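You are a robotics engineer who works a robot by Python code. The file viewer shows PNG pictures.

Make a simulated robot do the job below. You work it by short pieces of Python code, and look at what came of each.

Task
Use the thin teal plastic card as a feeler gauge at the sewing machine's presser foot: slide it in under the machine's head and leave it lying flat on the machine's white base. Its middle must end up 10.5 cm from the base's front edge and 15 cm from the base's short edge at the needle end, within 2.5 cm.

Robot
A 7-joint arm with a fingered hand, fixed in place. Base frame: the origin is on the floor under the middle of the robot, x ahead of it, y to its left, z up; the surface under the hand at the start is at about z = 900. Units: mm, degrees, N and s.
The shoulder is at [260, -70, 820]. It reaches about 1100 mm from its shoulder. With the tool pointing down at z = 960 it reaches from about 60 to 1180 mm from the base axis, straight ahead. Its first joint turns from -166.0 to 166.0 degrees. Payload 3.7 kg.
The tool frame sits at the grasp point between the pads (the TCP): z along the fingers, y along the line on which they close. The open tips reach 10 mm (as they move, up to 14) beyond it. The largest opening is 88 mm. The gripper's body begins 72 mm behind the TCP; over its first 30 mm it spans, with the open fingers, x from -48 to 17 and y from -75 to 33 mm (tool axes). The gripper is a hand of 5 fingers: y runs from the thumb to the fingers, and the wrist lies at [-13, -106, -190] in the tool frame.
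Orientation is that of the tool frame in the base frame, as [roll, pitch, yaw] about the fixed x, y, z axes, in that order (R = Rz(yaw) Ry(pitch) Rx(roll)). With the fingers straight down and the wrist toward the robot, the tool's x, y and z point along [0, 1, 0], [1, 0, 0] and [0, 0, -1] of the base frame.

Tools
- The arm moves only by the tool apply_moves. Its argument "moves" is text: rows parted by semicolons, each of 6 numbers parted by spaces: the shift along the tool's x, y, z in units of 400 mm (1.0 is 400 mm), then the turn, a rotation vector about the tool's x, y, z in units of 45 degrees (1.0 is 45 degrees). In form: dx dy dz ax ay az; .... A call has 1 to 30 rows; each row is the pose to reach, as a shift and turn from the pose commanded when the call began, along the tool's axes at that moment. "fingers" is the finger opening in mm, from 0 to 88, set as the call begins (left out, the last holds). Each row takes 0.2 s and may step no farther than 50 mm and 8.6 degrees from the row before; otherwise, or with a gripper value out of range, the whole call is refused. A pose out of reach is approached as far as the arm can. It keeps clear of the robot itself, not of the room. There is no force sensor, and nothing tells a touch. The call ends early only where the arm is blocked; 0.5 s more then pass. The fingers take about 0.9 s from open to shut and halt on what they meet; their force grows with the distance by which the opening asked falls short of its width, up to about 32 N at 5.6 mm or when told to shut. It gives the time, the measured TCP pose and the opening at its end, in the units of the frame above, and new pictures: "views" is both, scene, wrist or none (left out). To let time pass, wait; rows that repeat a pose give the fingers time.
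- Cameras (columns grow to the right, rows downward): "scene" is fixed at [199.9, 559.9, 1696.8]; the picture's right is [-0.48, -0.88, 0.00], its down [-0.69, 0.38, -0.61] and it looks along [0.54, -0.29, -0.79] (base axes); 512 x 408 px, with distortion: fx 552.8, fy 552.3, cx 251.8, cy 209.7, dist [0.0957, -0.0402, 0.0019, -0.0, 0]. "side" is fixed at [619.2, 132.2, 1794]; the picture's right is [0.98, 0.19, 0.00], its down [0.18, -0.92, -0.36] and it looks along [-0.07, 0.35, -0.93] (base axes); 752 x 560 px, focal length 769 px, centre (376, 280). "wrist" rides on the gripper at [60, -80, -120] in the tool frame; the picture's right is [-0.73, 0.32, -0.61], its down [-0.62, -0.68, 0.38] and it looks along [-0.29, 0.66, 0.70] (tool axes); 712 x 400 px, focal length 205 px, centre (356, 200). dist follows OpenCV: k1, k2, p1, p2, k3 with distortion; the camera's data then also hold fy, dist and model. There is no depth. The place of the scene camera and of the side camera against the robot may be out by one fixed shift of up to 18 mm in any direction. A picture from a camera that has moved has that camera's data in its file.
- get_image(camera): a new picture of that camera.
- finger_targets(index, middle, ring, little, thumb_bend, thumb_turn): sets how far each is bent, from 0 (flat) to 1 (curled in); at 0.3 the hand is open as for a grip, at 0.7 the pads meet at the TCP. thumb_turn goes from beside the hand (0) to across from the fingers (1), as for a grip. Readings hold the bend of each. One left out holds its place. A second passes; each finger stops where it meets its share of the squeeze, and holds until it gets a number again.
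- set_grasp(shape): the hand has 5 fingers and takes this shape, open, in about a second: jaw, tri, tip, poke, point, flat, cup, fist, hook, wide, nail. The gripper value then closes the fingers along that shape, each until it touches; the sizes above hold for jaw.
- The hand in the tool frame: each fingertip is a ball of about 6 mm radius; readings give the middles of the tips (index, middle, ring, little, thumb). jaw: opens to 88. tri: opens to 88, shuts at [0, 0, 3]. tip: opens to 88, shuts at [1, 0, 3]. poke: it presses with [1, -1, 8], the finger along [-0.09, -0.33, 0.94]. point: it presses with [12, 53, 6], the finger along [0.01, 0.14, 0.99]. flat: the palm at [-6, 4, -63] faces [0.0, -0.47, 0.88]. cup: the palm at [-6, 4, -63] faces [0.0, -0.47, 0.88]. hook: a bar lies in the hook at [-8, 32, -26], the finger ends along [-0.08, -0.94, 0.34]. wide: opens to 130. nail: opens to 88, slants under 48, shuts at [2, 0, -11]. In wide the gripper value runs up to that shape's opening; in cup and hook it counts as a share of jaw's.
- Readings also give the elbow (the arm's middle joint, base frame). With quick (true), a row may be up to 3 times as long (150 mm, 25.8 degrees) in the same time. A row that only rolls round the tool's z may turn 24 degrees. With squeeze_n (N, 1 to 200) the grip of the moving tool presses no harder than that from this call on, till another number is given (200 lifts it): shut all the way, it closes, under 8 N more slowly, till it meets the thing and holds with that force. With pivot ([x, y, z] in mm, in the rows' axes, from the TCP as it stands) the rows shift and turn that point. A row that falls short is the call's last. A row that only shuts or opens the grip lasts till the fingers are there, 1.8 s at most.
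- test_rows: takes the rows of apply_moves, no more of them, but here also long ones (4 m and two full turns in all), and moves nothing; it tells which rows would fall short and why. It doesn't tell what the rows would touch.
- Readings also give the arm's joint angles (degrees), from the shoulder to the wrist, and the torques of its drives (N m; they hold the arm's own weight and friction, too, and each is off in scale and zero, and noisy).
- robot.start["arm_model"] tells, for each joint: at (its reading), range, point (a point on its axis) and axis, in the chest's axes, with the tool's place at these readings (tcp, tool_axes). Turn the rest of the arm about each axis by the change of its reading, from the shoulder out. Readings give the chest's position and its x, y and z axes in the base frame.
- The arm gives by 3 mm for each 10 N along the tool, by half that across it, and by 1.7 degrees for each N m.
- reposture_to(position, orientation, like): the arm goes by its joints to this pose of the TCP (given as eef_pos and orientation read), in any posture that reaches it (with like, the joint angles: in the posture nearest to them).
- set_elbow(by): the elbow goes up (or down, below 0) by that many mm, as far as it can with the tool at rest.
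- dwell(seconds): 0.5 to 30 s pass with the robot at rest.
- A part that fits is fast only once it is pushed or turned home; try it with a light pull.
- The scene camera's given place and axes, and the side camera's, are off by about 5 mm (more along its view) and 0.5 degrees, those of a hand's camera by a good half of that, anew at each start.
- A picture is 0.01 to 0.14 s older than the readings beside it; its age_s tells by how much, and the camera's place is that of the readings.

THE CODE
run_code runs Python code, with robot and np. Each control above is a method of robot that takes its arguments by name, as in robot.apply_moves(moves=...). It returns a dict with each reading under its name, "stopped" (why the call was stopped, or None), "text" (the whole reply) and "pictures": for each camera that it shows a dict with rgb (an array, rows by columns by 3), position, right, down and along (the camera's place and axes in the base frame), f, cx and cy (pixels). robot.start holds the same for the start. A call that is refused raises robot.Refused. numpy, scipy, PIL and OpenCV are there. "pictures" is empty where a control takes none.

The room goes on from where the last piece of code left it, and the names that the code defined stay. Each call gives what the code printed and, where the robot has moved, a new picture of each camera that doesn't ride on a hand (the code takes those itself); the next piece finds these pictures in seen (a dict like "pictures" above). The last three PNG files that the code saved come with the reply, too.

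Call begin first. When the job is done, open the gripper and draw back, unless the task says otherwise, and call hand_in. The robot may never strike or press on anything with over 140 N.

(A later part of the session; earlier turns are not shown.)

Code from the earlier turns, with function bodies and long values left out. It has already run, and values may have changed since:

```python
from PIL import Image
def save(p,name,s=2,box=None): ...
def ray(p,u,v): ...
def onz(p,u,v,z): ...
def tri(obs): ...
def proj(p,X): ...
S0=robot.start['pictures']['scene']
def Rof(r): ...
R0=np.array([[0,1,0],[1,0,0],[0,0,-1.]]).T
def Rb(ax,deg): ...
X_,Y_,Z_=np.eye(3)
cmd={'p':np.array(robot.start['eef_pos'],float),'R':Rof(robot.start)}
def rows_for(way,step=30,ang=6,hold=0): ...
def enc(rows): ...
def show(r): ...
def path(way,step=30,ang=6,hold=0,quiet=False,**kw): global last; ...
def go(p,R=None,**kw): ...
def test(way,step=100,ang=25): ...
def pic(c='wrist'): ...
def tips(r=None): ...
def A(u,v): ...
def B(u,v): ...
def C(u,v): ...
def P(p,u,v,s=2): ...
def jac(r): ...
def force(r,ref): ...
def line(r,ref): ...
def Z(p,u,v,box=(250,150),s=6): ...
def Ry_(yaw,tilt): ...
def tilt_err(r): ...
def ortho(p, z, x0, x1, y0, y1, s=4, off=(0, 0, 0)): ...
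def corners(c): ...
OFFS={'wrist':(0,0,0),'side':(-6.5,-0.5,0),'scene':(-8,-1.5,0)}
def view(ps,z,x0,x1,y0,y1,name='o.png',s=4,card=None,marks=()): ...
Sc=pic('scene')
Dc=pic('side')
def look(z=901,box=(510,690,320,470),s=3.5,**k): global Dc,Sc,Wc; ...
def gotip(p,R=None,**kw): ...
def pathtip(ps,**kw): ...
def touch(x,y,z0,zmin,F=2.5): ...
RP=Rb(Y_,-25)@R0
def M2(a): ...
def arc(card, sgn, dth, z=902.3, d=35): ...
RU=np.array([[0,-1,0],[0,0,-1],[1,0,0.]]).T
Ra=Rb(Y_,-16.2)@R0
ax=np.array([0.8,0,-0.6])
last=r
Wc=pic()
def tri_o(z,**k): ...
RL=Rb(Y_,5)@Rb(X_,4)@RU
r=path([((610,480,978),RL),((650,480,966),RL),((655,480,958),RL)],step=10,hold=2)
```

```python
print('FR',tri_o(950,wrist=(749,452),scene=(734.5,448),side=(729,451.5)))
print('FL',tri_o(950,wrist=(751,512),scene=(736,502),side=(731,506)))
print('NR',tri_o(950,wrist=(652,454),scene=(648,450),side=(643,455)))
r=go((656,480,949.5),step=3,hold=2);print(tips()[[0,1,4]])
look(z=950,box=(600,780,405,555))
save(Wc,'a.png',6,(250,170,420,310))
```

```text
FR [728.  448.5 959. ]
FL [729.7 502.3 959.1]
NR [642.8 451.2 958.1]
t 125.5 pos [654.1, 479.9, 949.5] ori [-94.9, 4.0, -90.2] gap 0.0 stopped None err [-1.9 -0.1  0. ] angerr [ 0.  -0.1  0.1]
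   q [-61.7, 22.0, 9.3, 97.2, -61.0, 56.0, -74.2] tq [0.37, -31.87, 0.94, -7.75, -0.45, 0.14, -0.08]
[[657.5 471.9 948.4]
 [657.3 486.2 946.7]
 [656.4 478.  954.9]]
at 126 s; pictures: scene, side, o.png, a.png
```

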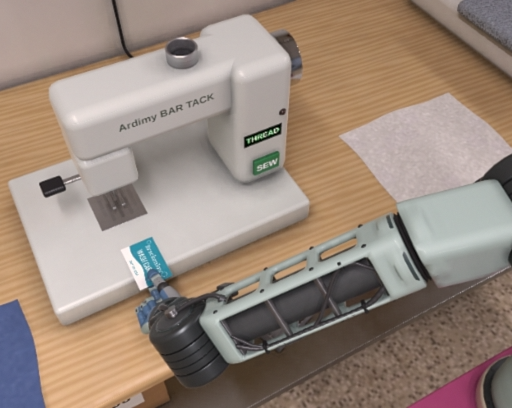

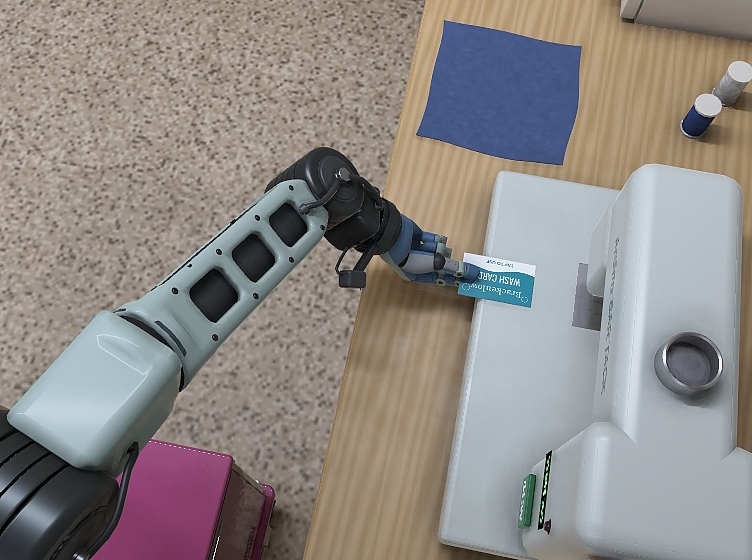

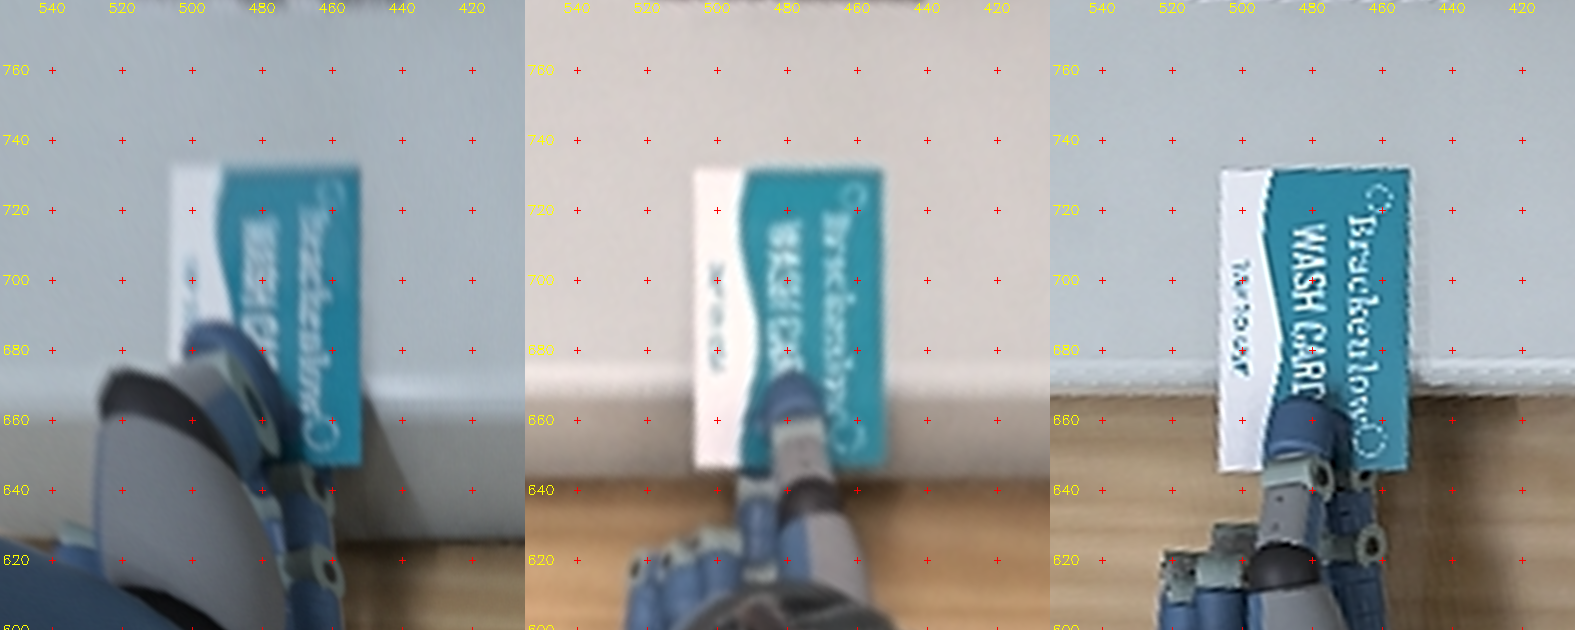

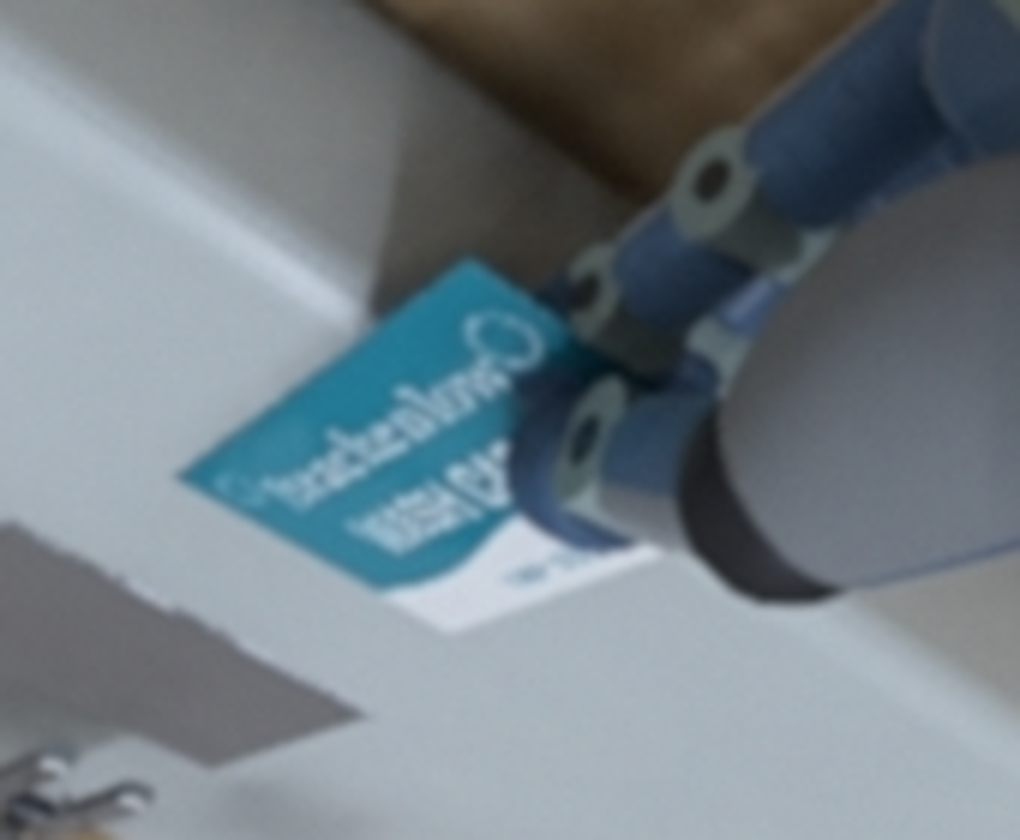

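```python
r=go(cmd['p'],fingers=22,hold=4);print(tips()[[0,1,4]])
r=go((615,480,950),step=7,hold=1)
look(z=950,box=(600,780,405,555))
save(Wc,'a.png',6,(250,170,420,310))
```

```text
t 127.7 pos [654.1, 479.9, 949.4] ori [-94.8, 4.0, -90.1] gap 22.1 stopped None err [-1.9 -0.1 -0.1] angerr [ 0.  -0.2  0.2]
   q [-61.7, 22.0, 9.3, 97.2, -61.0, 56.0, -74.2] tq [0.06, -31.84, 1.11, -7.88, -0.52, 0.17, -0.03]
[[655.4 474.4 932.1]
 [655.4 488.4 932.8]
 [658.7 478.6 966.5]]
t 129.4 pos [614.4, 480.9, 948.9] ori [-94.8, 4.0, -90.0] gap 22.1 stopped None err [-0.6  0.9 -1.1] angerr [ 0.  -0.2  0.3]
   q [-64.4, 20.5, 10.5, 99.8, -61.0, 58.5, -70.9] tq [0.2, -30.54, 1.37, -7.71, -0.46, 0.3, 0.0]
at 129 s; pictures: scene, side, o.png, a.png
```

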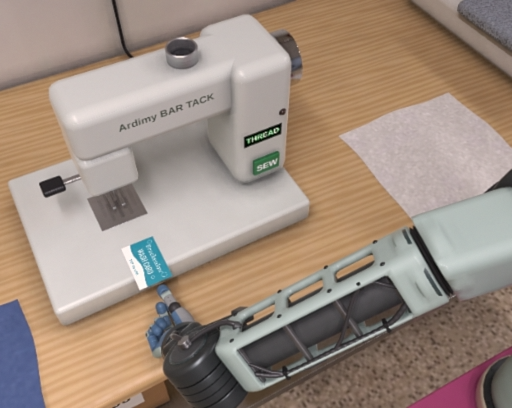

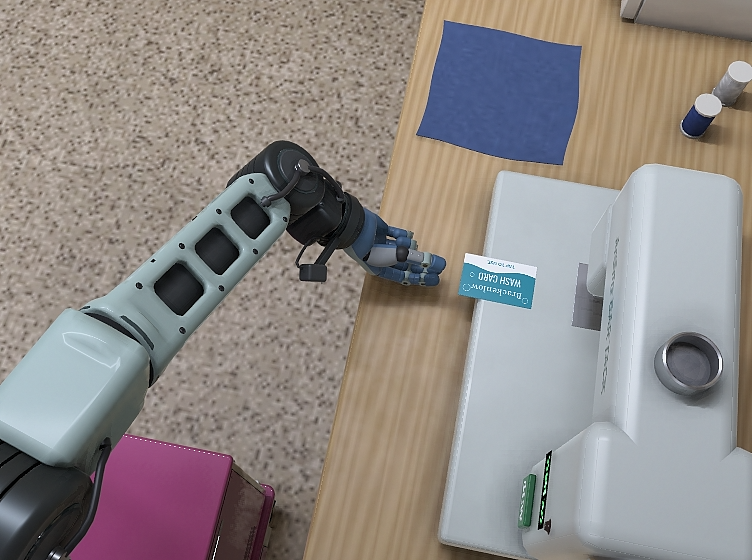

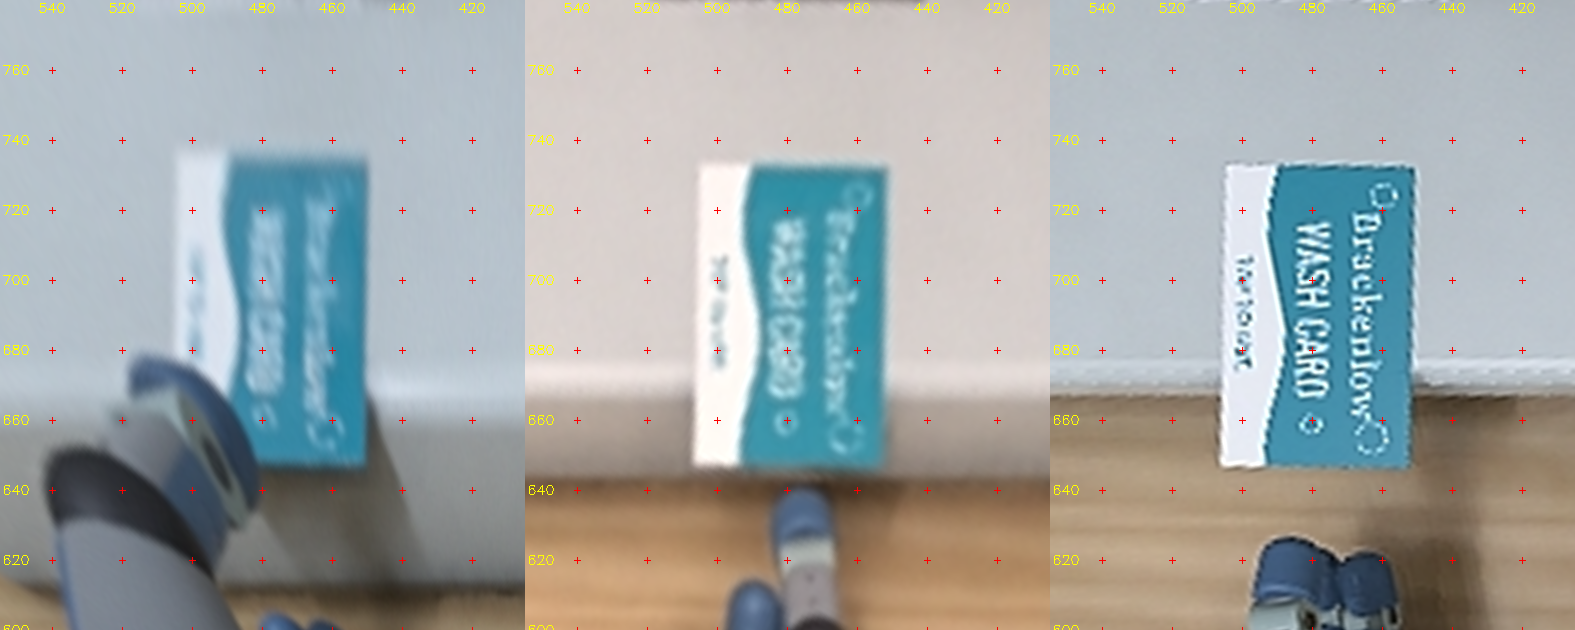

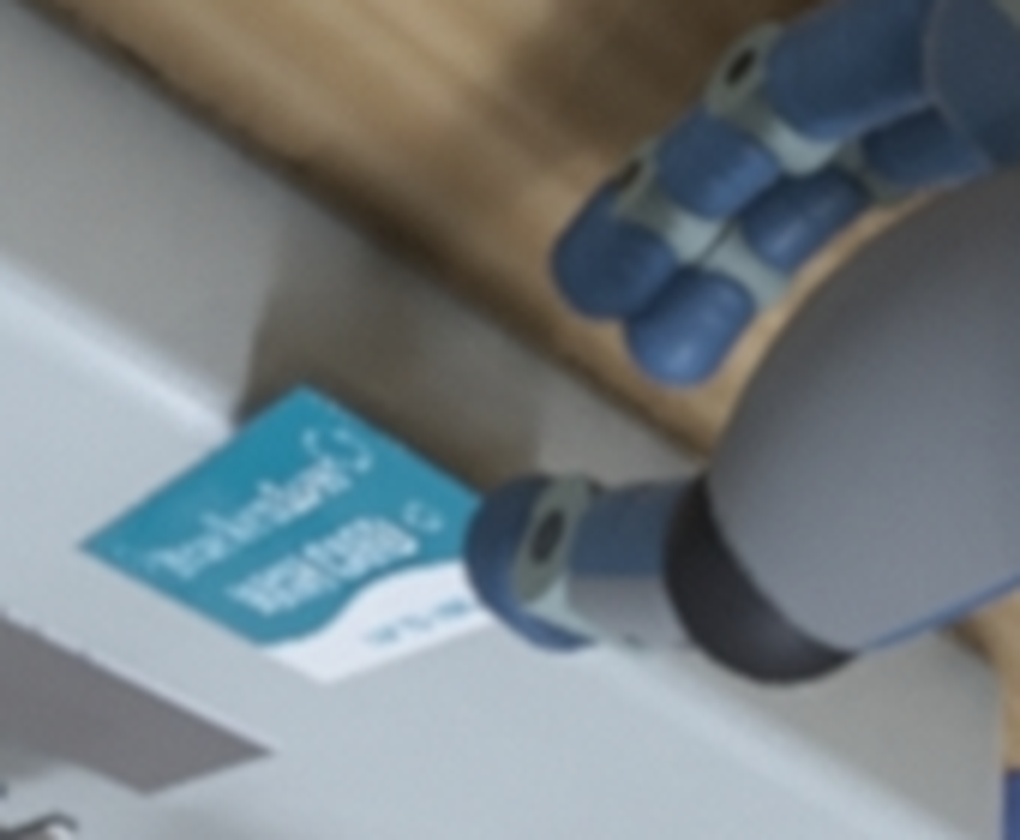

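```python
pp=(520,400,1060)
way=[((585,470,1010),RL),(pp,RU)]+[(pp,Rb(ax,-t)@Ra) for t in (135,90,45)]+[(pp,Ra),((600,460,1020),RP)]
test(way+[((690,478,960),RP),((745,478,956),RP)])
r=path(way,ang=8,step=25,hold=1)
r=robot.set_grasp(shape='poke');last=r;print(r['fingertips'])
r=pathtip([(690,478,990),(690,478,972)],step=20,hold=2,squeeze_n=200);print(tips()[0])
look(z=950,box=(630,850,405,555),s=3.3)
```

```text
every row is in reach
fingertips at the last pose, as now bent (base frame): [[760.0, 485.0, 961.0], [760.0, 471.0, 961.0], [718.0, 457.0, 997.0], [715.0, 447.0, 1001.0], [729.0, 478.0, 946.0]]
t 137.7 pos [597.6, 458.8, 1021.3] ori [155.1, 0.0, 90.2] gap 22.1 stopped None err [-2.4 -1.2  1.3] angerr [-0.   0.1  0.2]
   q [-70.5, 12.4, 2.6, 99.6, -68.7, 65.5, 102.9] tq [-0.25, -26.51, 0.97, -8.1, -0.72, 0.12, 0.12]
[[2.1, 3.4, 3.4], [-8.2, -3.1, -34.6], [-20.9, -6.0, -40.8], [-32.5, -7.0, -47.1], [11.2, 0.9, -32.1]]
t 141.1 pos [685.4, 477.8, 976.9] ori [155.1, 0.0, 90.3] gap 0.0 stopped None err [-2.4  1.5  2.1] angerr [-0.   0.1  0.3]
   q [-65.1, 19.7, -0.1, 95.8, -71.7, 57.1, 103.6] tq [-0.39, -30.9, 0.67, -7.82, -0.56, 0.28, 0.09]
[685.7 479.8 973.8]
at 141 s; pictures: scene, side, o.png
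```

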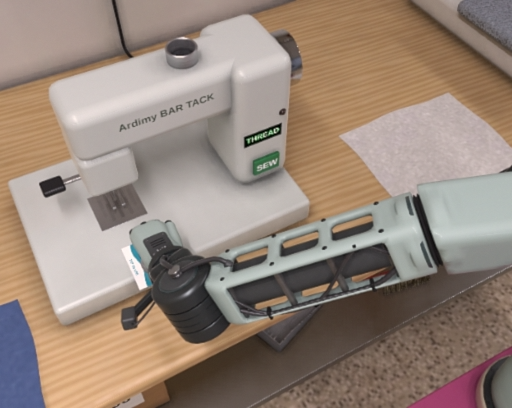

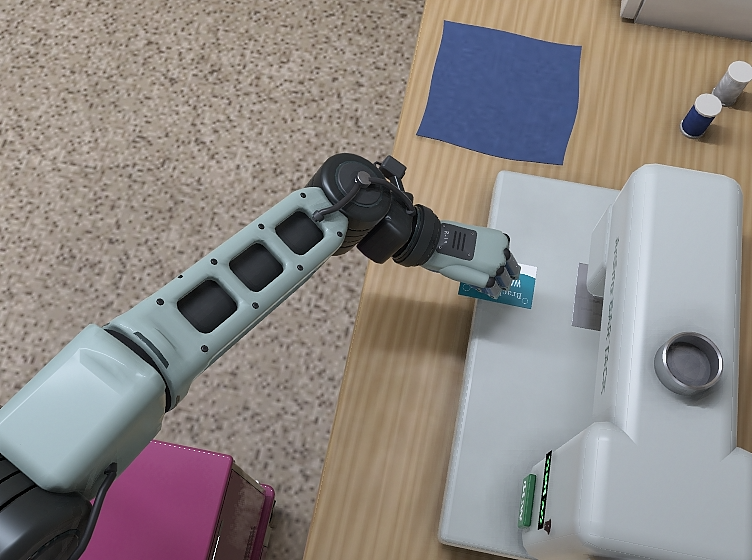

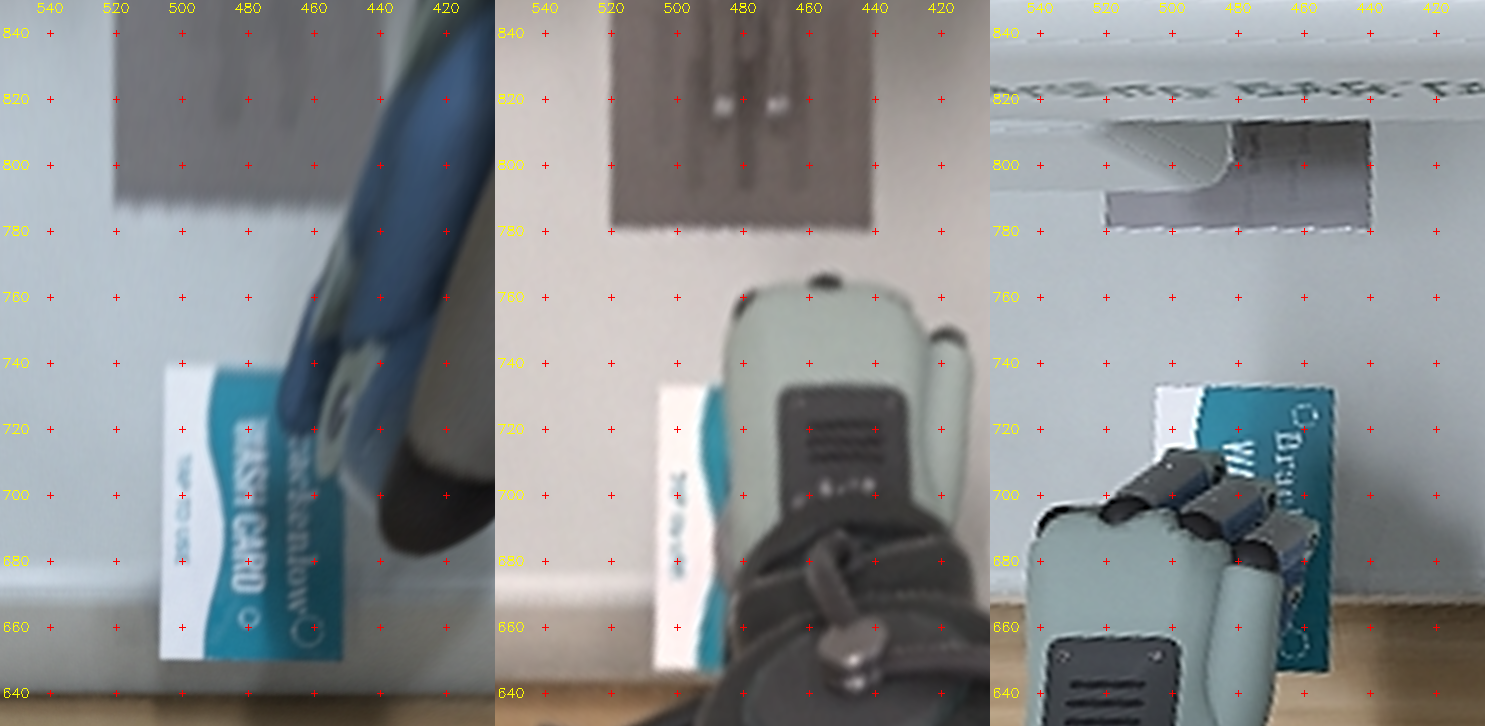

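```python
zt=touch(694,477,958,950.5,F=2.5);print(zt)
r=pathtip([(729,477.5,zt)],step=4,hold=1);print(tips()[0])
look(z=950,box=(630,850,405,555),s=3.3)
```

```text
tipcmd z 958 tip [689.6 477.9 956.9] F [0.6 0.7 0.2]
tipcmd z 956.8 tip [690.  477.6 956.6] F [1.1 1.9 0. ]
tipcmd z 955.5999999999999 tip [691.6 477.3 954.2] F [ 1.8  1.9 -0.6]
tipcmd z 954.3999999999999 tip [691.7 477.2 953.9] F [1.5 2.7 0.4]
tipcmd z 953.1999999999998 tip [691.9 477.  953.7] F [0.2 1.5 2.7]
953.1999999999998
t 147.6 pos [726.4, 475.6, 957.5] ori [155.1, 0.0, 90.2] gap 0.0 stopped None err [-0.4 -0.2  1.5] angerr [-0.   0.1  0.2]
   q [-62.5, 22.5, -1.3, 94.3, -73.1, 53.4, 103.9] tq [-0.38, -30.51, 0.8, -7.09, -0.36, 0.04, 0.07]
[724.6 477.4 955.2]
at 148 s; pictures: scene, side, o.png
```

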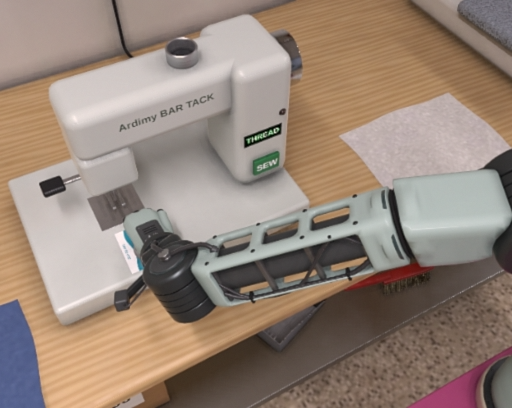

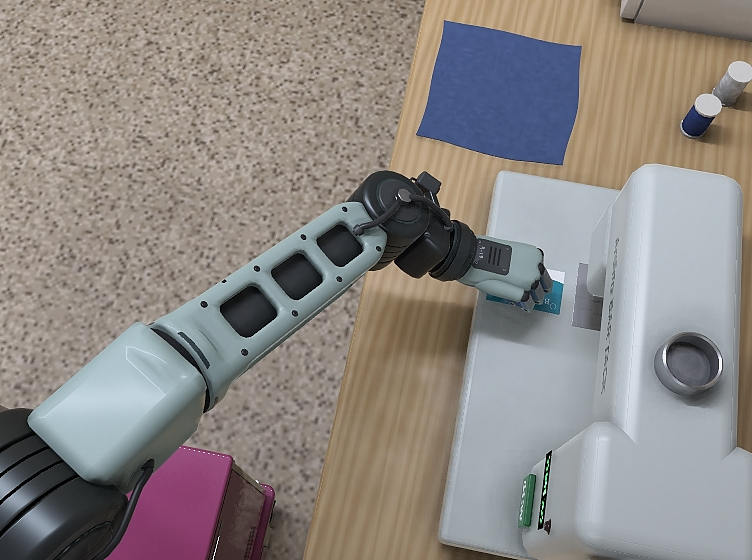

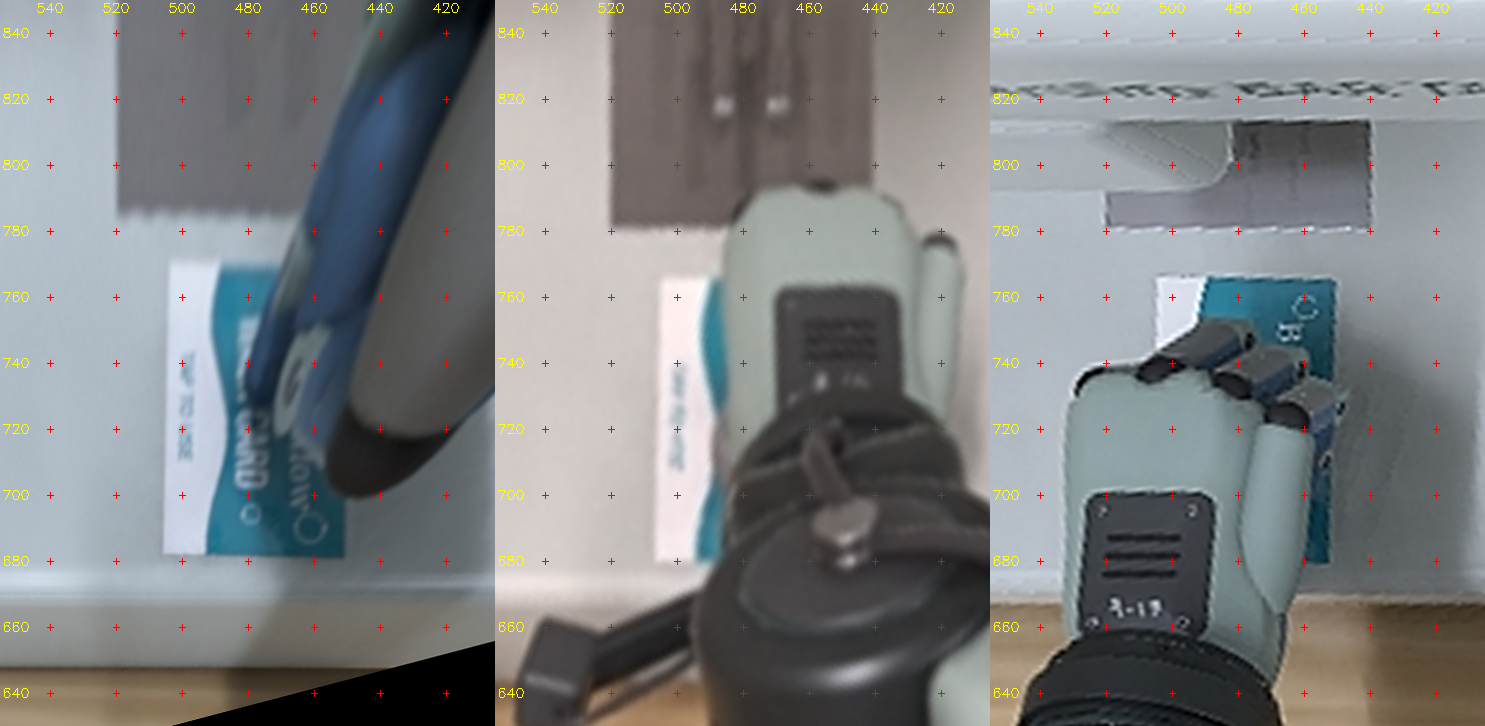

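```python
r=pathtip([(729,477.5,965),(695,477.5,965),(695,477.5,958),(695,477.5,953.2)],step=10,hold=2);print(tips()[0])
r=pathtip([(725,478,953.2)],step=3,hold=1);print(tips()[0])
look(z=950,box=(630,850,405,555),s=3.3)
```

```text
t 150.1 pos [692.7, 475.3, 957.2] ori [155.1, 0.0, 90.3] gap 0.0 stopped None err [-0.1 -0.5  1.2] angerr [-0.   0.1  0.3]
   q [-64.7, 20.8, -0.4, 96.8, -73.1, 55.9, 105.9] tq [0.26, -30.6, 0.36, -8.17, -0.37, 0.27, 0.0]
[695.6 476.6 954.3]
t 152.8 pos [723.2, 476.0, 957.7] ori [155.1, 0.0, 90.2] gap 0.0 stopped None err [ 0.4 -0.3  1.7] angerr [-0.   0.1  0.2]
   q [-62.6, 22.3, -1.1, 94.5, -73.2, 53.7, 104.1] tq [0.51, -29.39, 0.3, -7.61, -0.16, -0.07, -0.06]
[726.1 477.3 954.8]
at 153 s; pictures: scene, side, o.png
```

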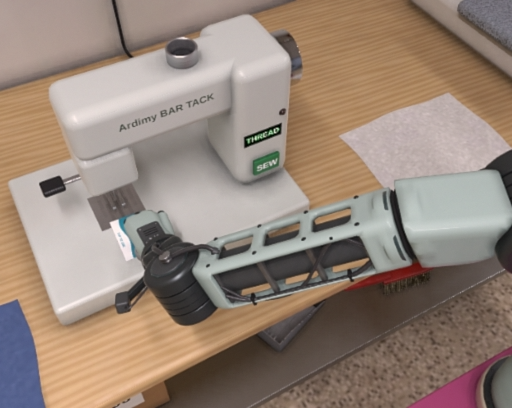

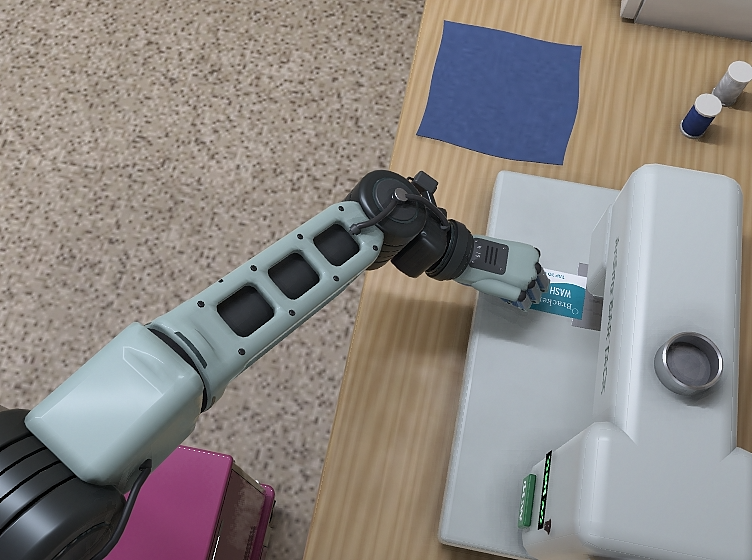

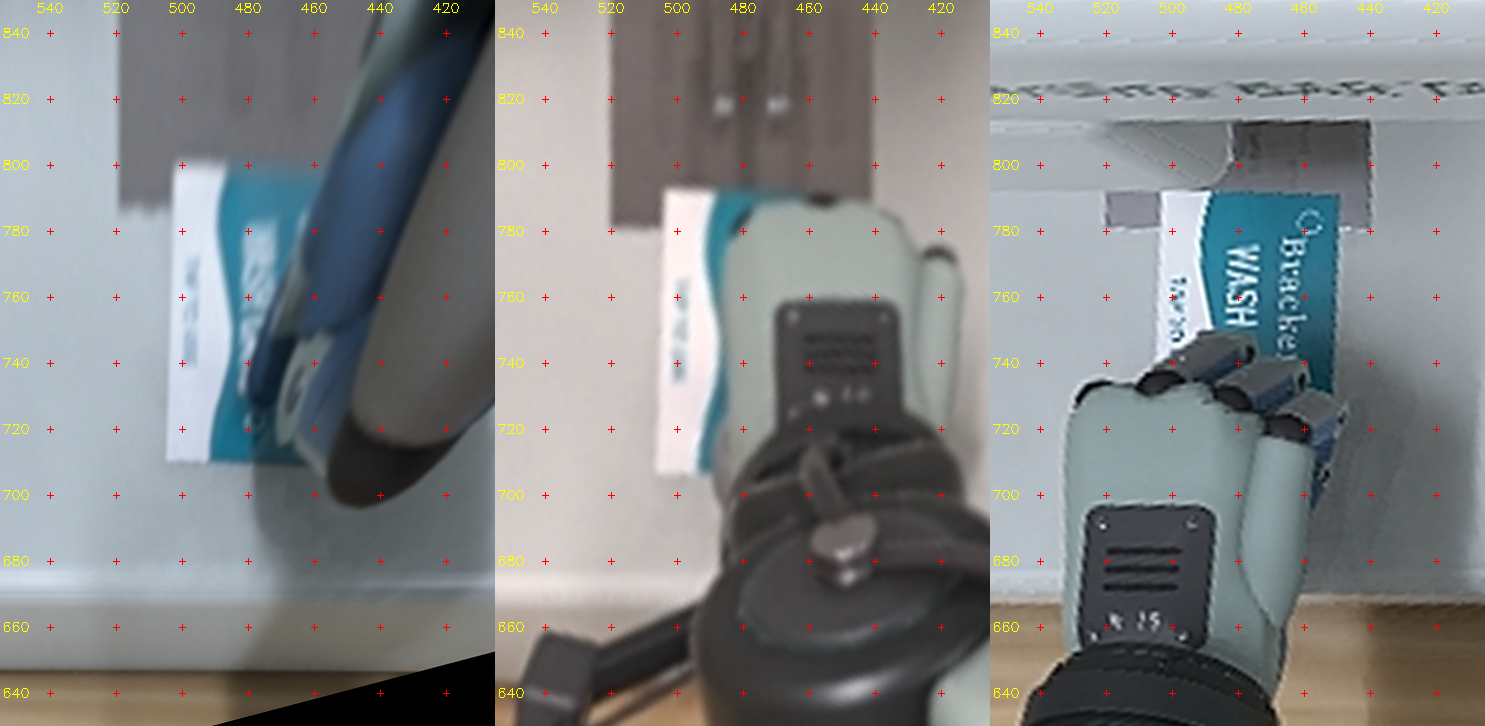

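```python
r=pathtip([(749.5,479,953.2)],step=3,hold=2);print(tips()[0])
r=pathtip([(749.5,479,960),(747,479,968),(700,470,990),(620,400,1030)],step=15,hold=2)
look(z=950,box=(650,880,420,650),s=2.3,card=(773,478,90))
save(Wc,'w.png',2)
save(Sc,'b.png',6,(0,120,220,340))
```

```text
t 155.0 pos [747.2, 477.6, 957.0] ori [155.1, 0.0, 90.2] gap 0.0 stopped None err [-0.1  0.3  1. ] angerr [-0.   0.1  0.2]
   q [-61.0, 23.9, -1.5, 92.2, -72.9, 52.1, 102.5] tq [0.29, -30.57, 0.79, -7.24, -0.19, 0.07, -0.02]
[750.2 479.3 955.4]
t 158.3 pos [617.7, 398.7, 1034.9] ori [155.1, 0.0, 90.2] gap 0.0 stopped None err [-0.1  0.4  2.1] angerr [-0.   0.1  0.2]
   q [-66.2, 6.0, 2.4, 105.9, -69.3, 61.5, 101.1] tq [-0.28, -21.45, 0.81, -8.75, -0.61, 0.22, -0.05]
at 158 s; pictures: scene, side, o.png, w.png, b.png
```

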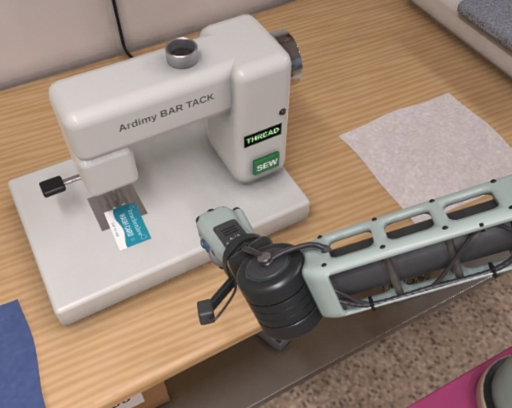

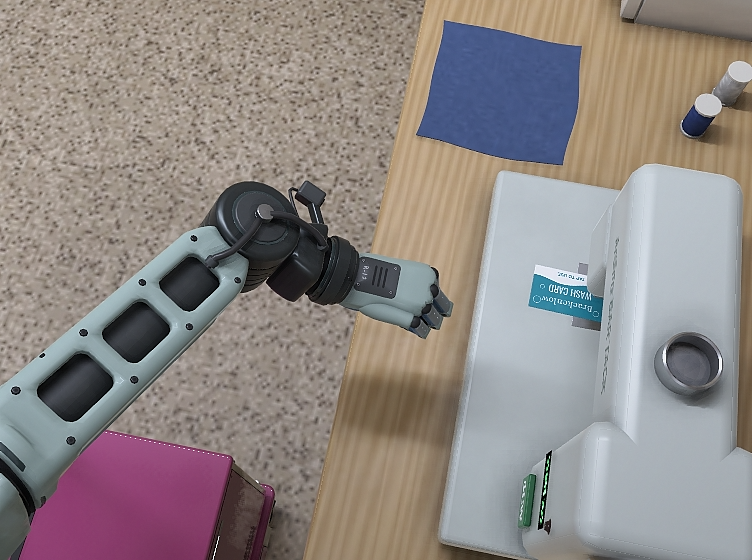

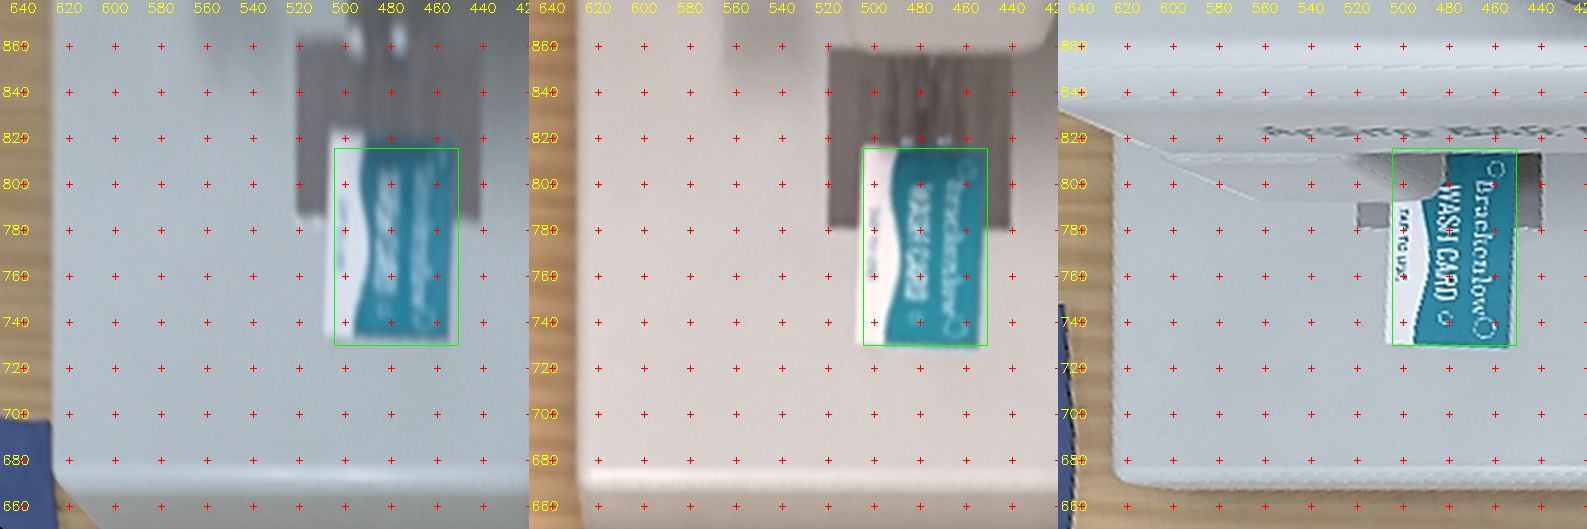

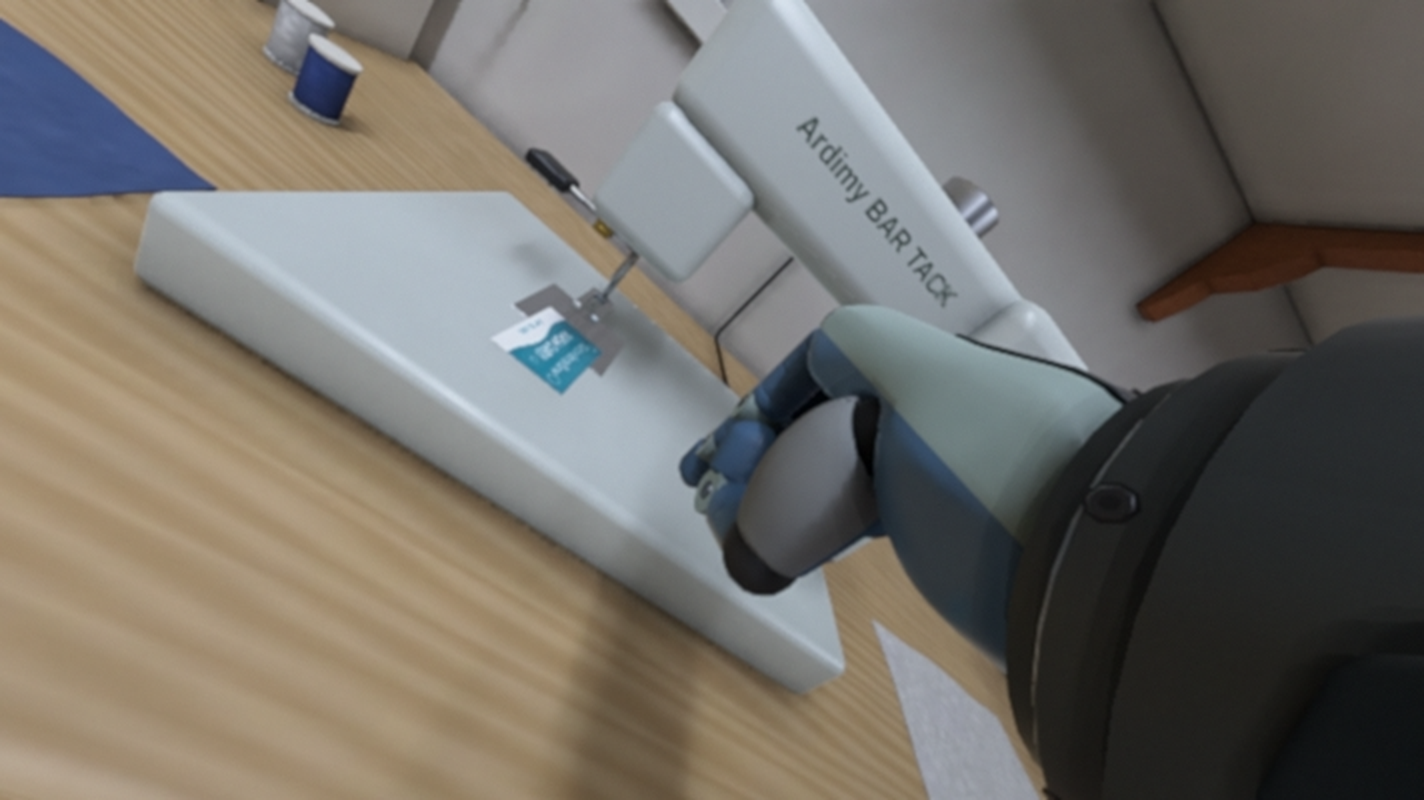

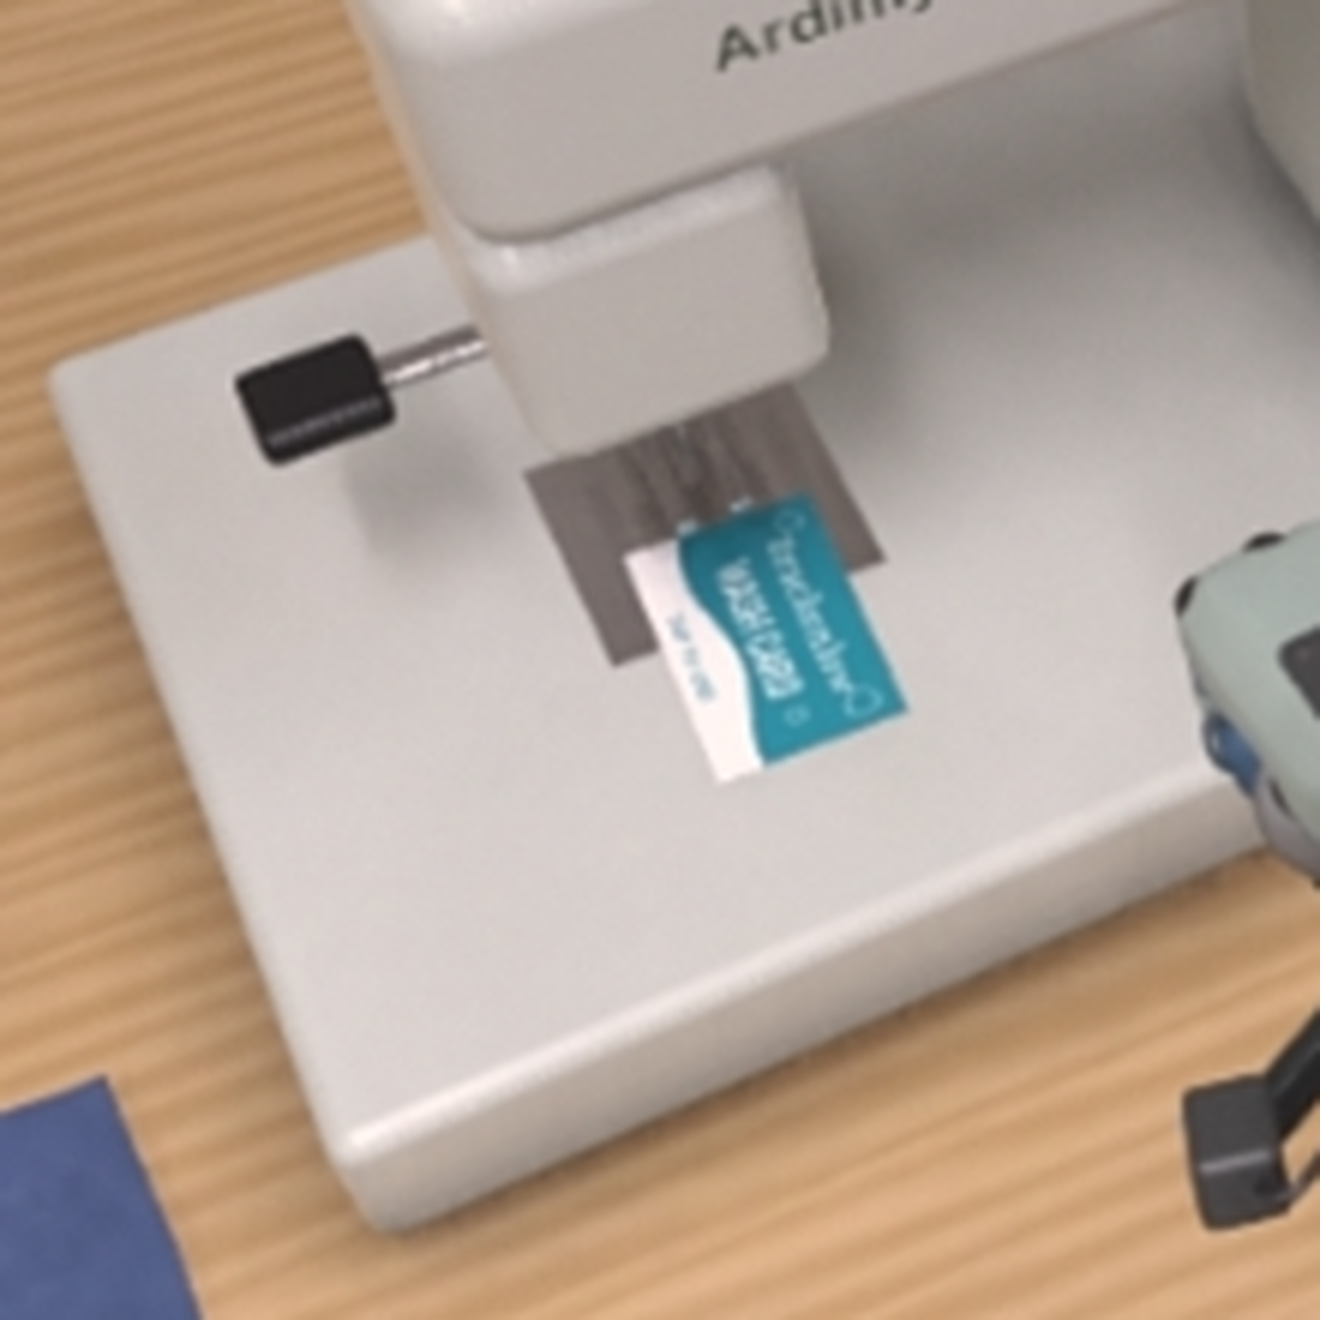

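```python
r=go((520,310,1170),R0,step=30,hold=1)
r=robot.set_grasp(shape='jaw');last=r
r=go(cmd['p'],fingers=88,hold=2)
r=robot.dwell(seconds=3);last=r
look(z=950,box=(650,880,420,650),s=2.3,card=(773,478,90))
Image.fromarray(np.hstack([S0['rgb'],Sc['rgb']])).resize((1536,612),Image.LANCZOS).save('cmp.png')
```

```text
t 160.2 pos [515.8, 308.2, 1172.0] ori [180.0, 0.1, 90.0] gap 0.0 stopped None err [-4.2 -1.8  2. ] angerr [-0.1 -0.  -0. ]
   q [-64.4, -6.8, 2.9, 92.3, -34.0, 80.4, 68.8] tq [-0.18, -11.68, 1.07, -8.42, -0.49, -0.16, -0.06]
t 162.2 pos [516.8, 307.6, 1173.1] ori [180.0, 0.1, 90.0] gap 81.2 stopped None err [-3.2 -2.4  3.1] angerr [-0.1 -0.  -0. ]
   q [-64.4, -6.9, 2.8, 92.3, -34.0, 80.4, 68.7] tq [0.24, -12.18, 0.83, -8.36, -0.47, -0.3, 0.01]
at 168 s; pictures: scene, side, o.png, cmp.png
```

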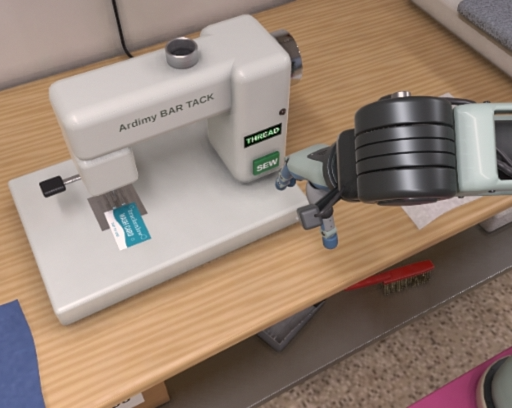

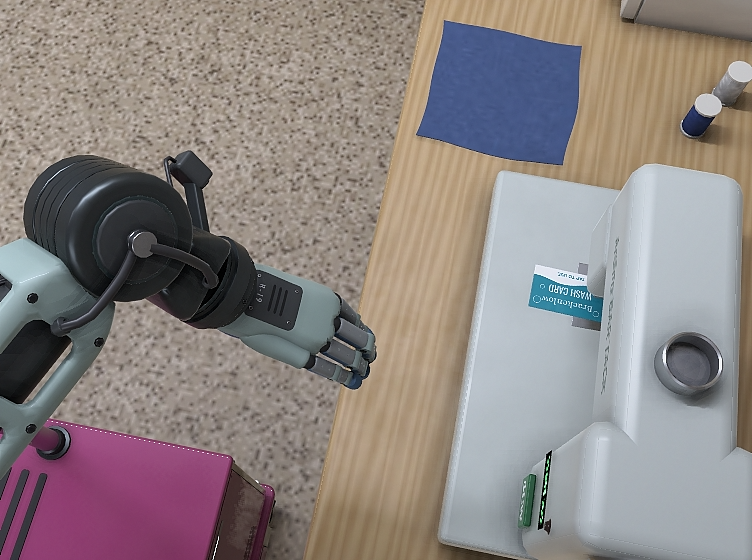

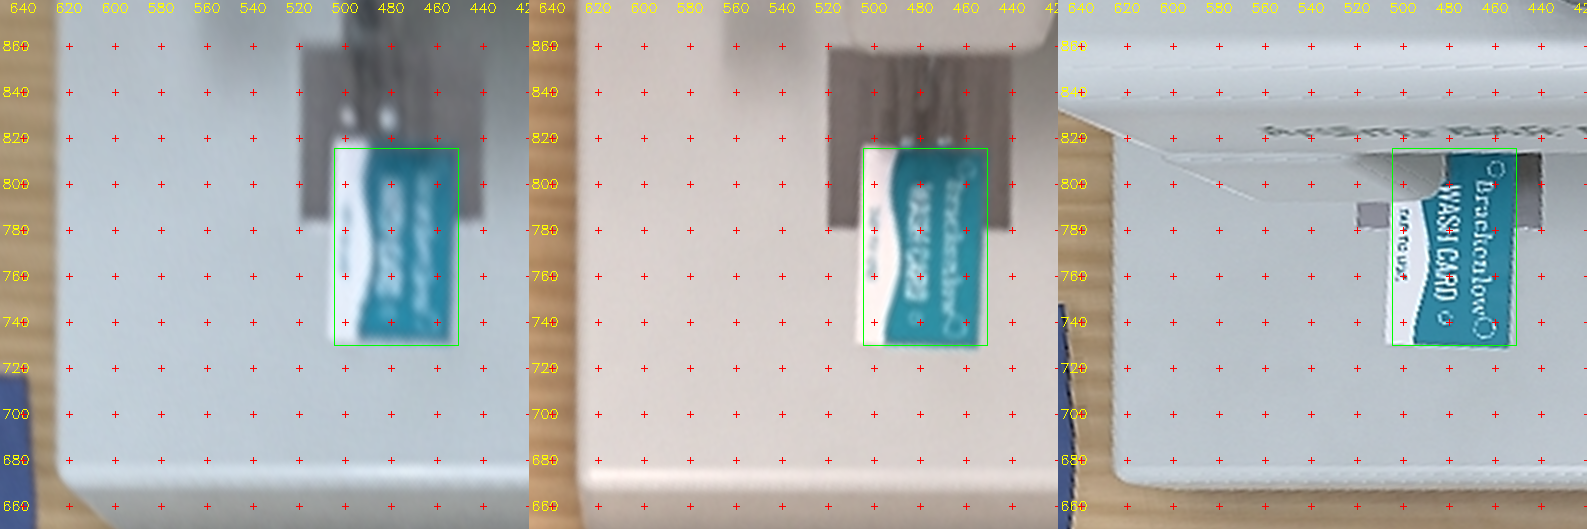

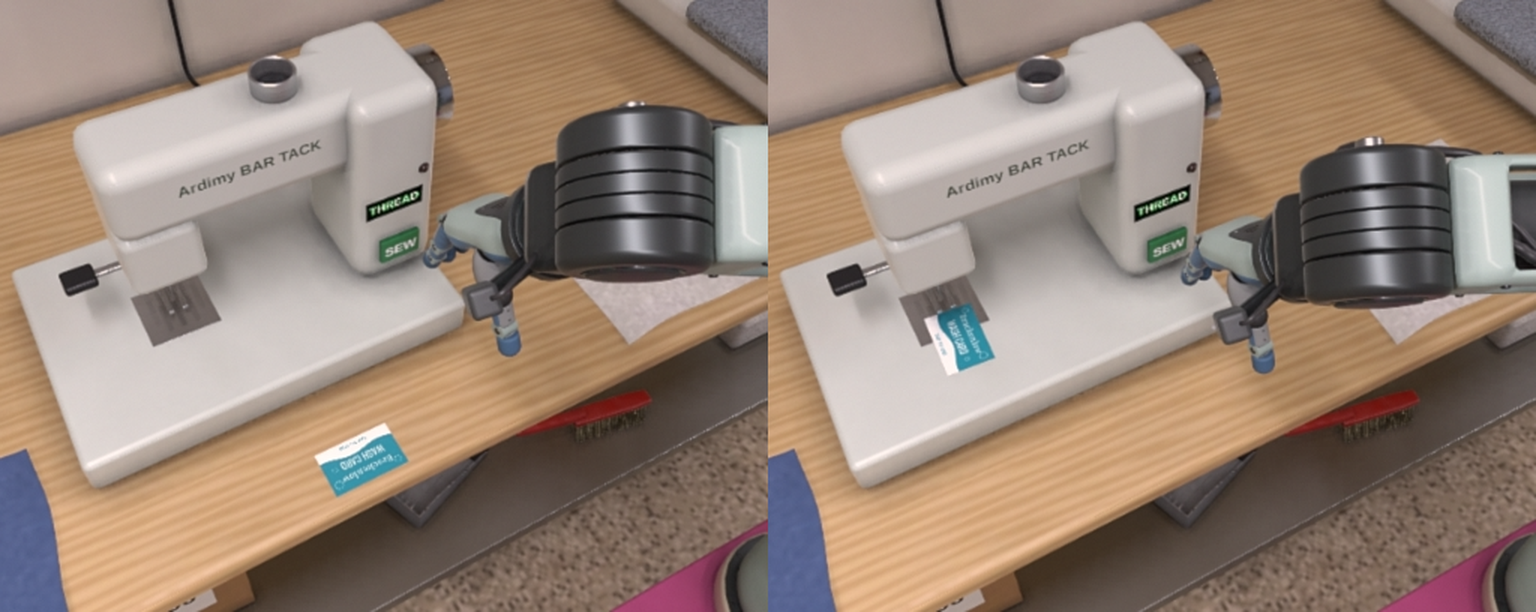

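Request:
hand_in()

```text
Handed in.
```

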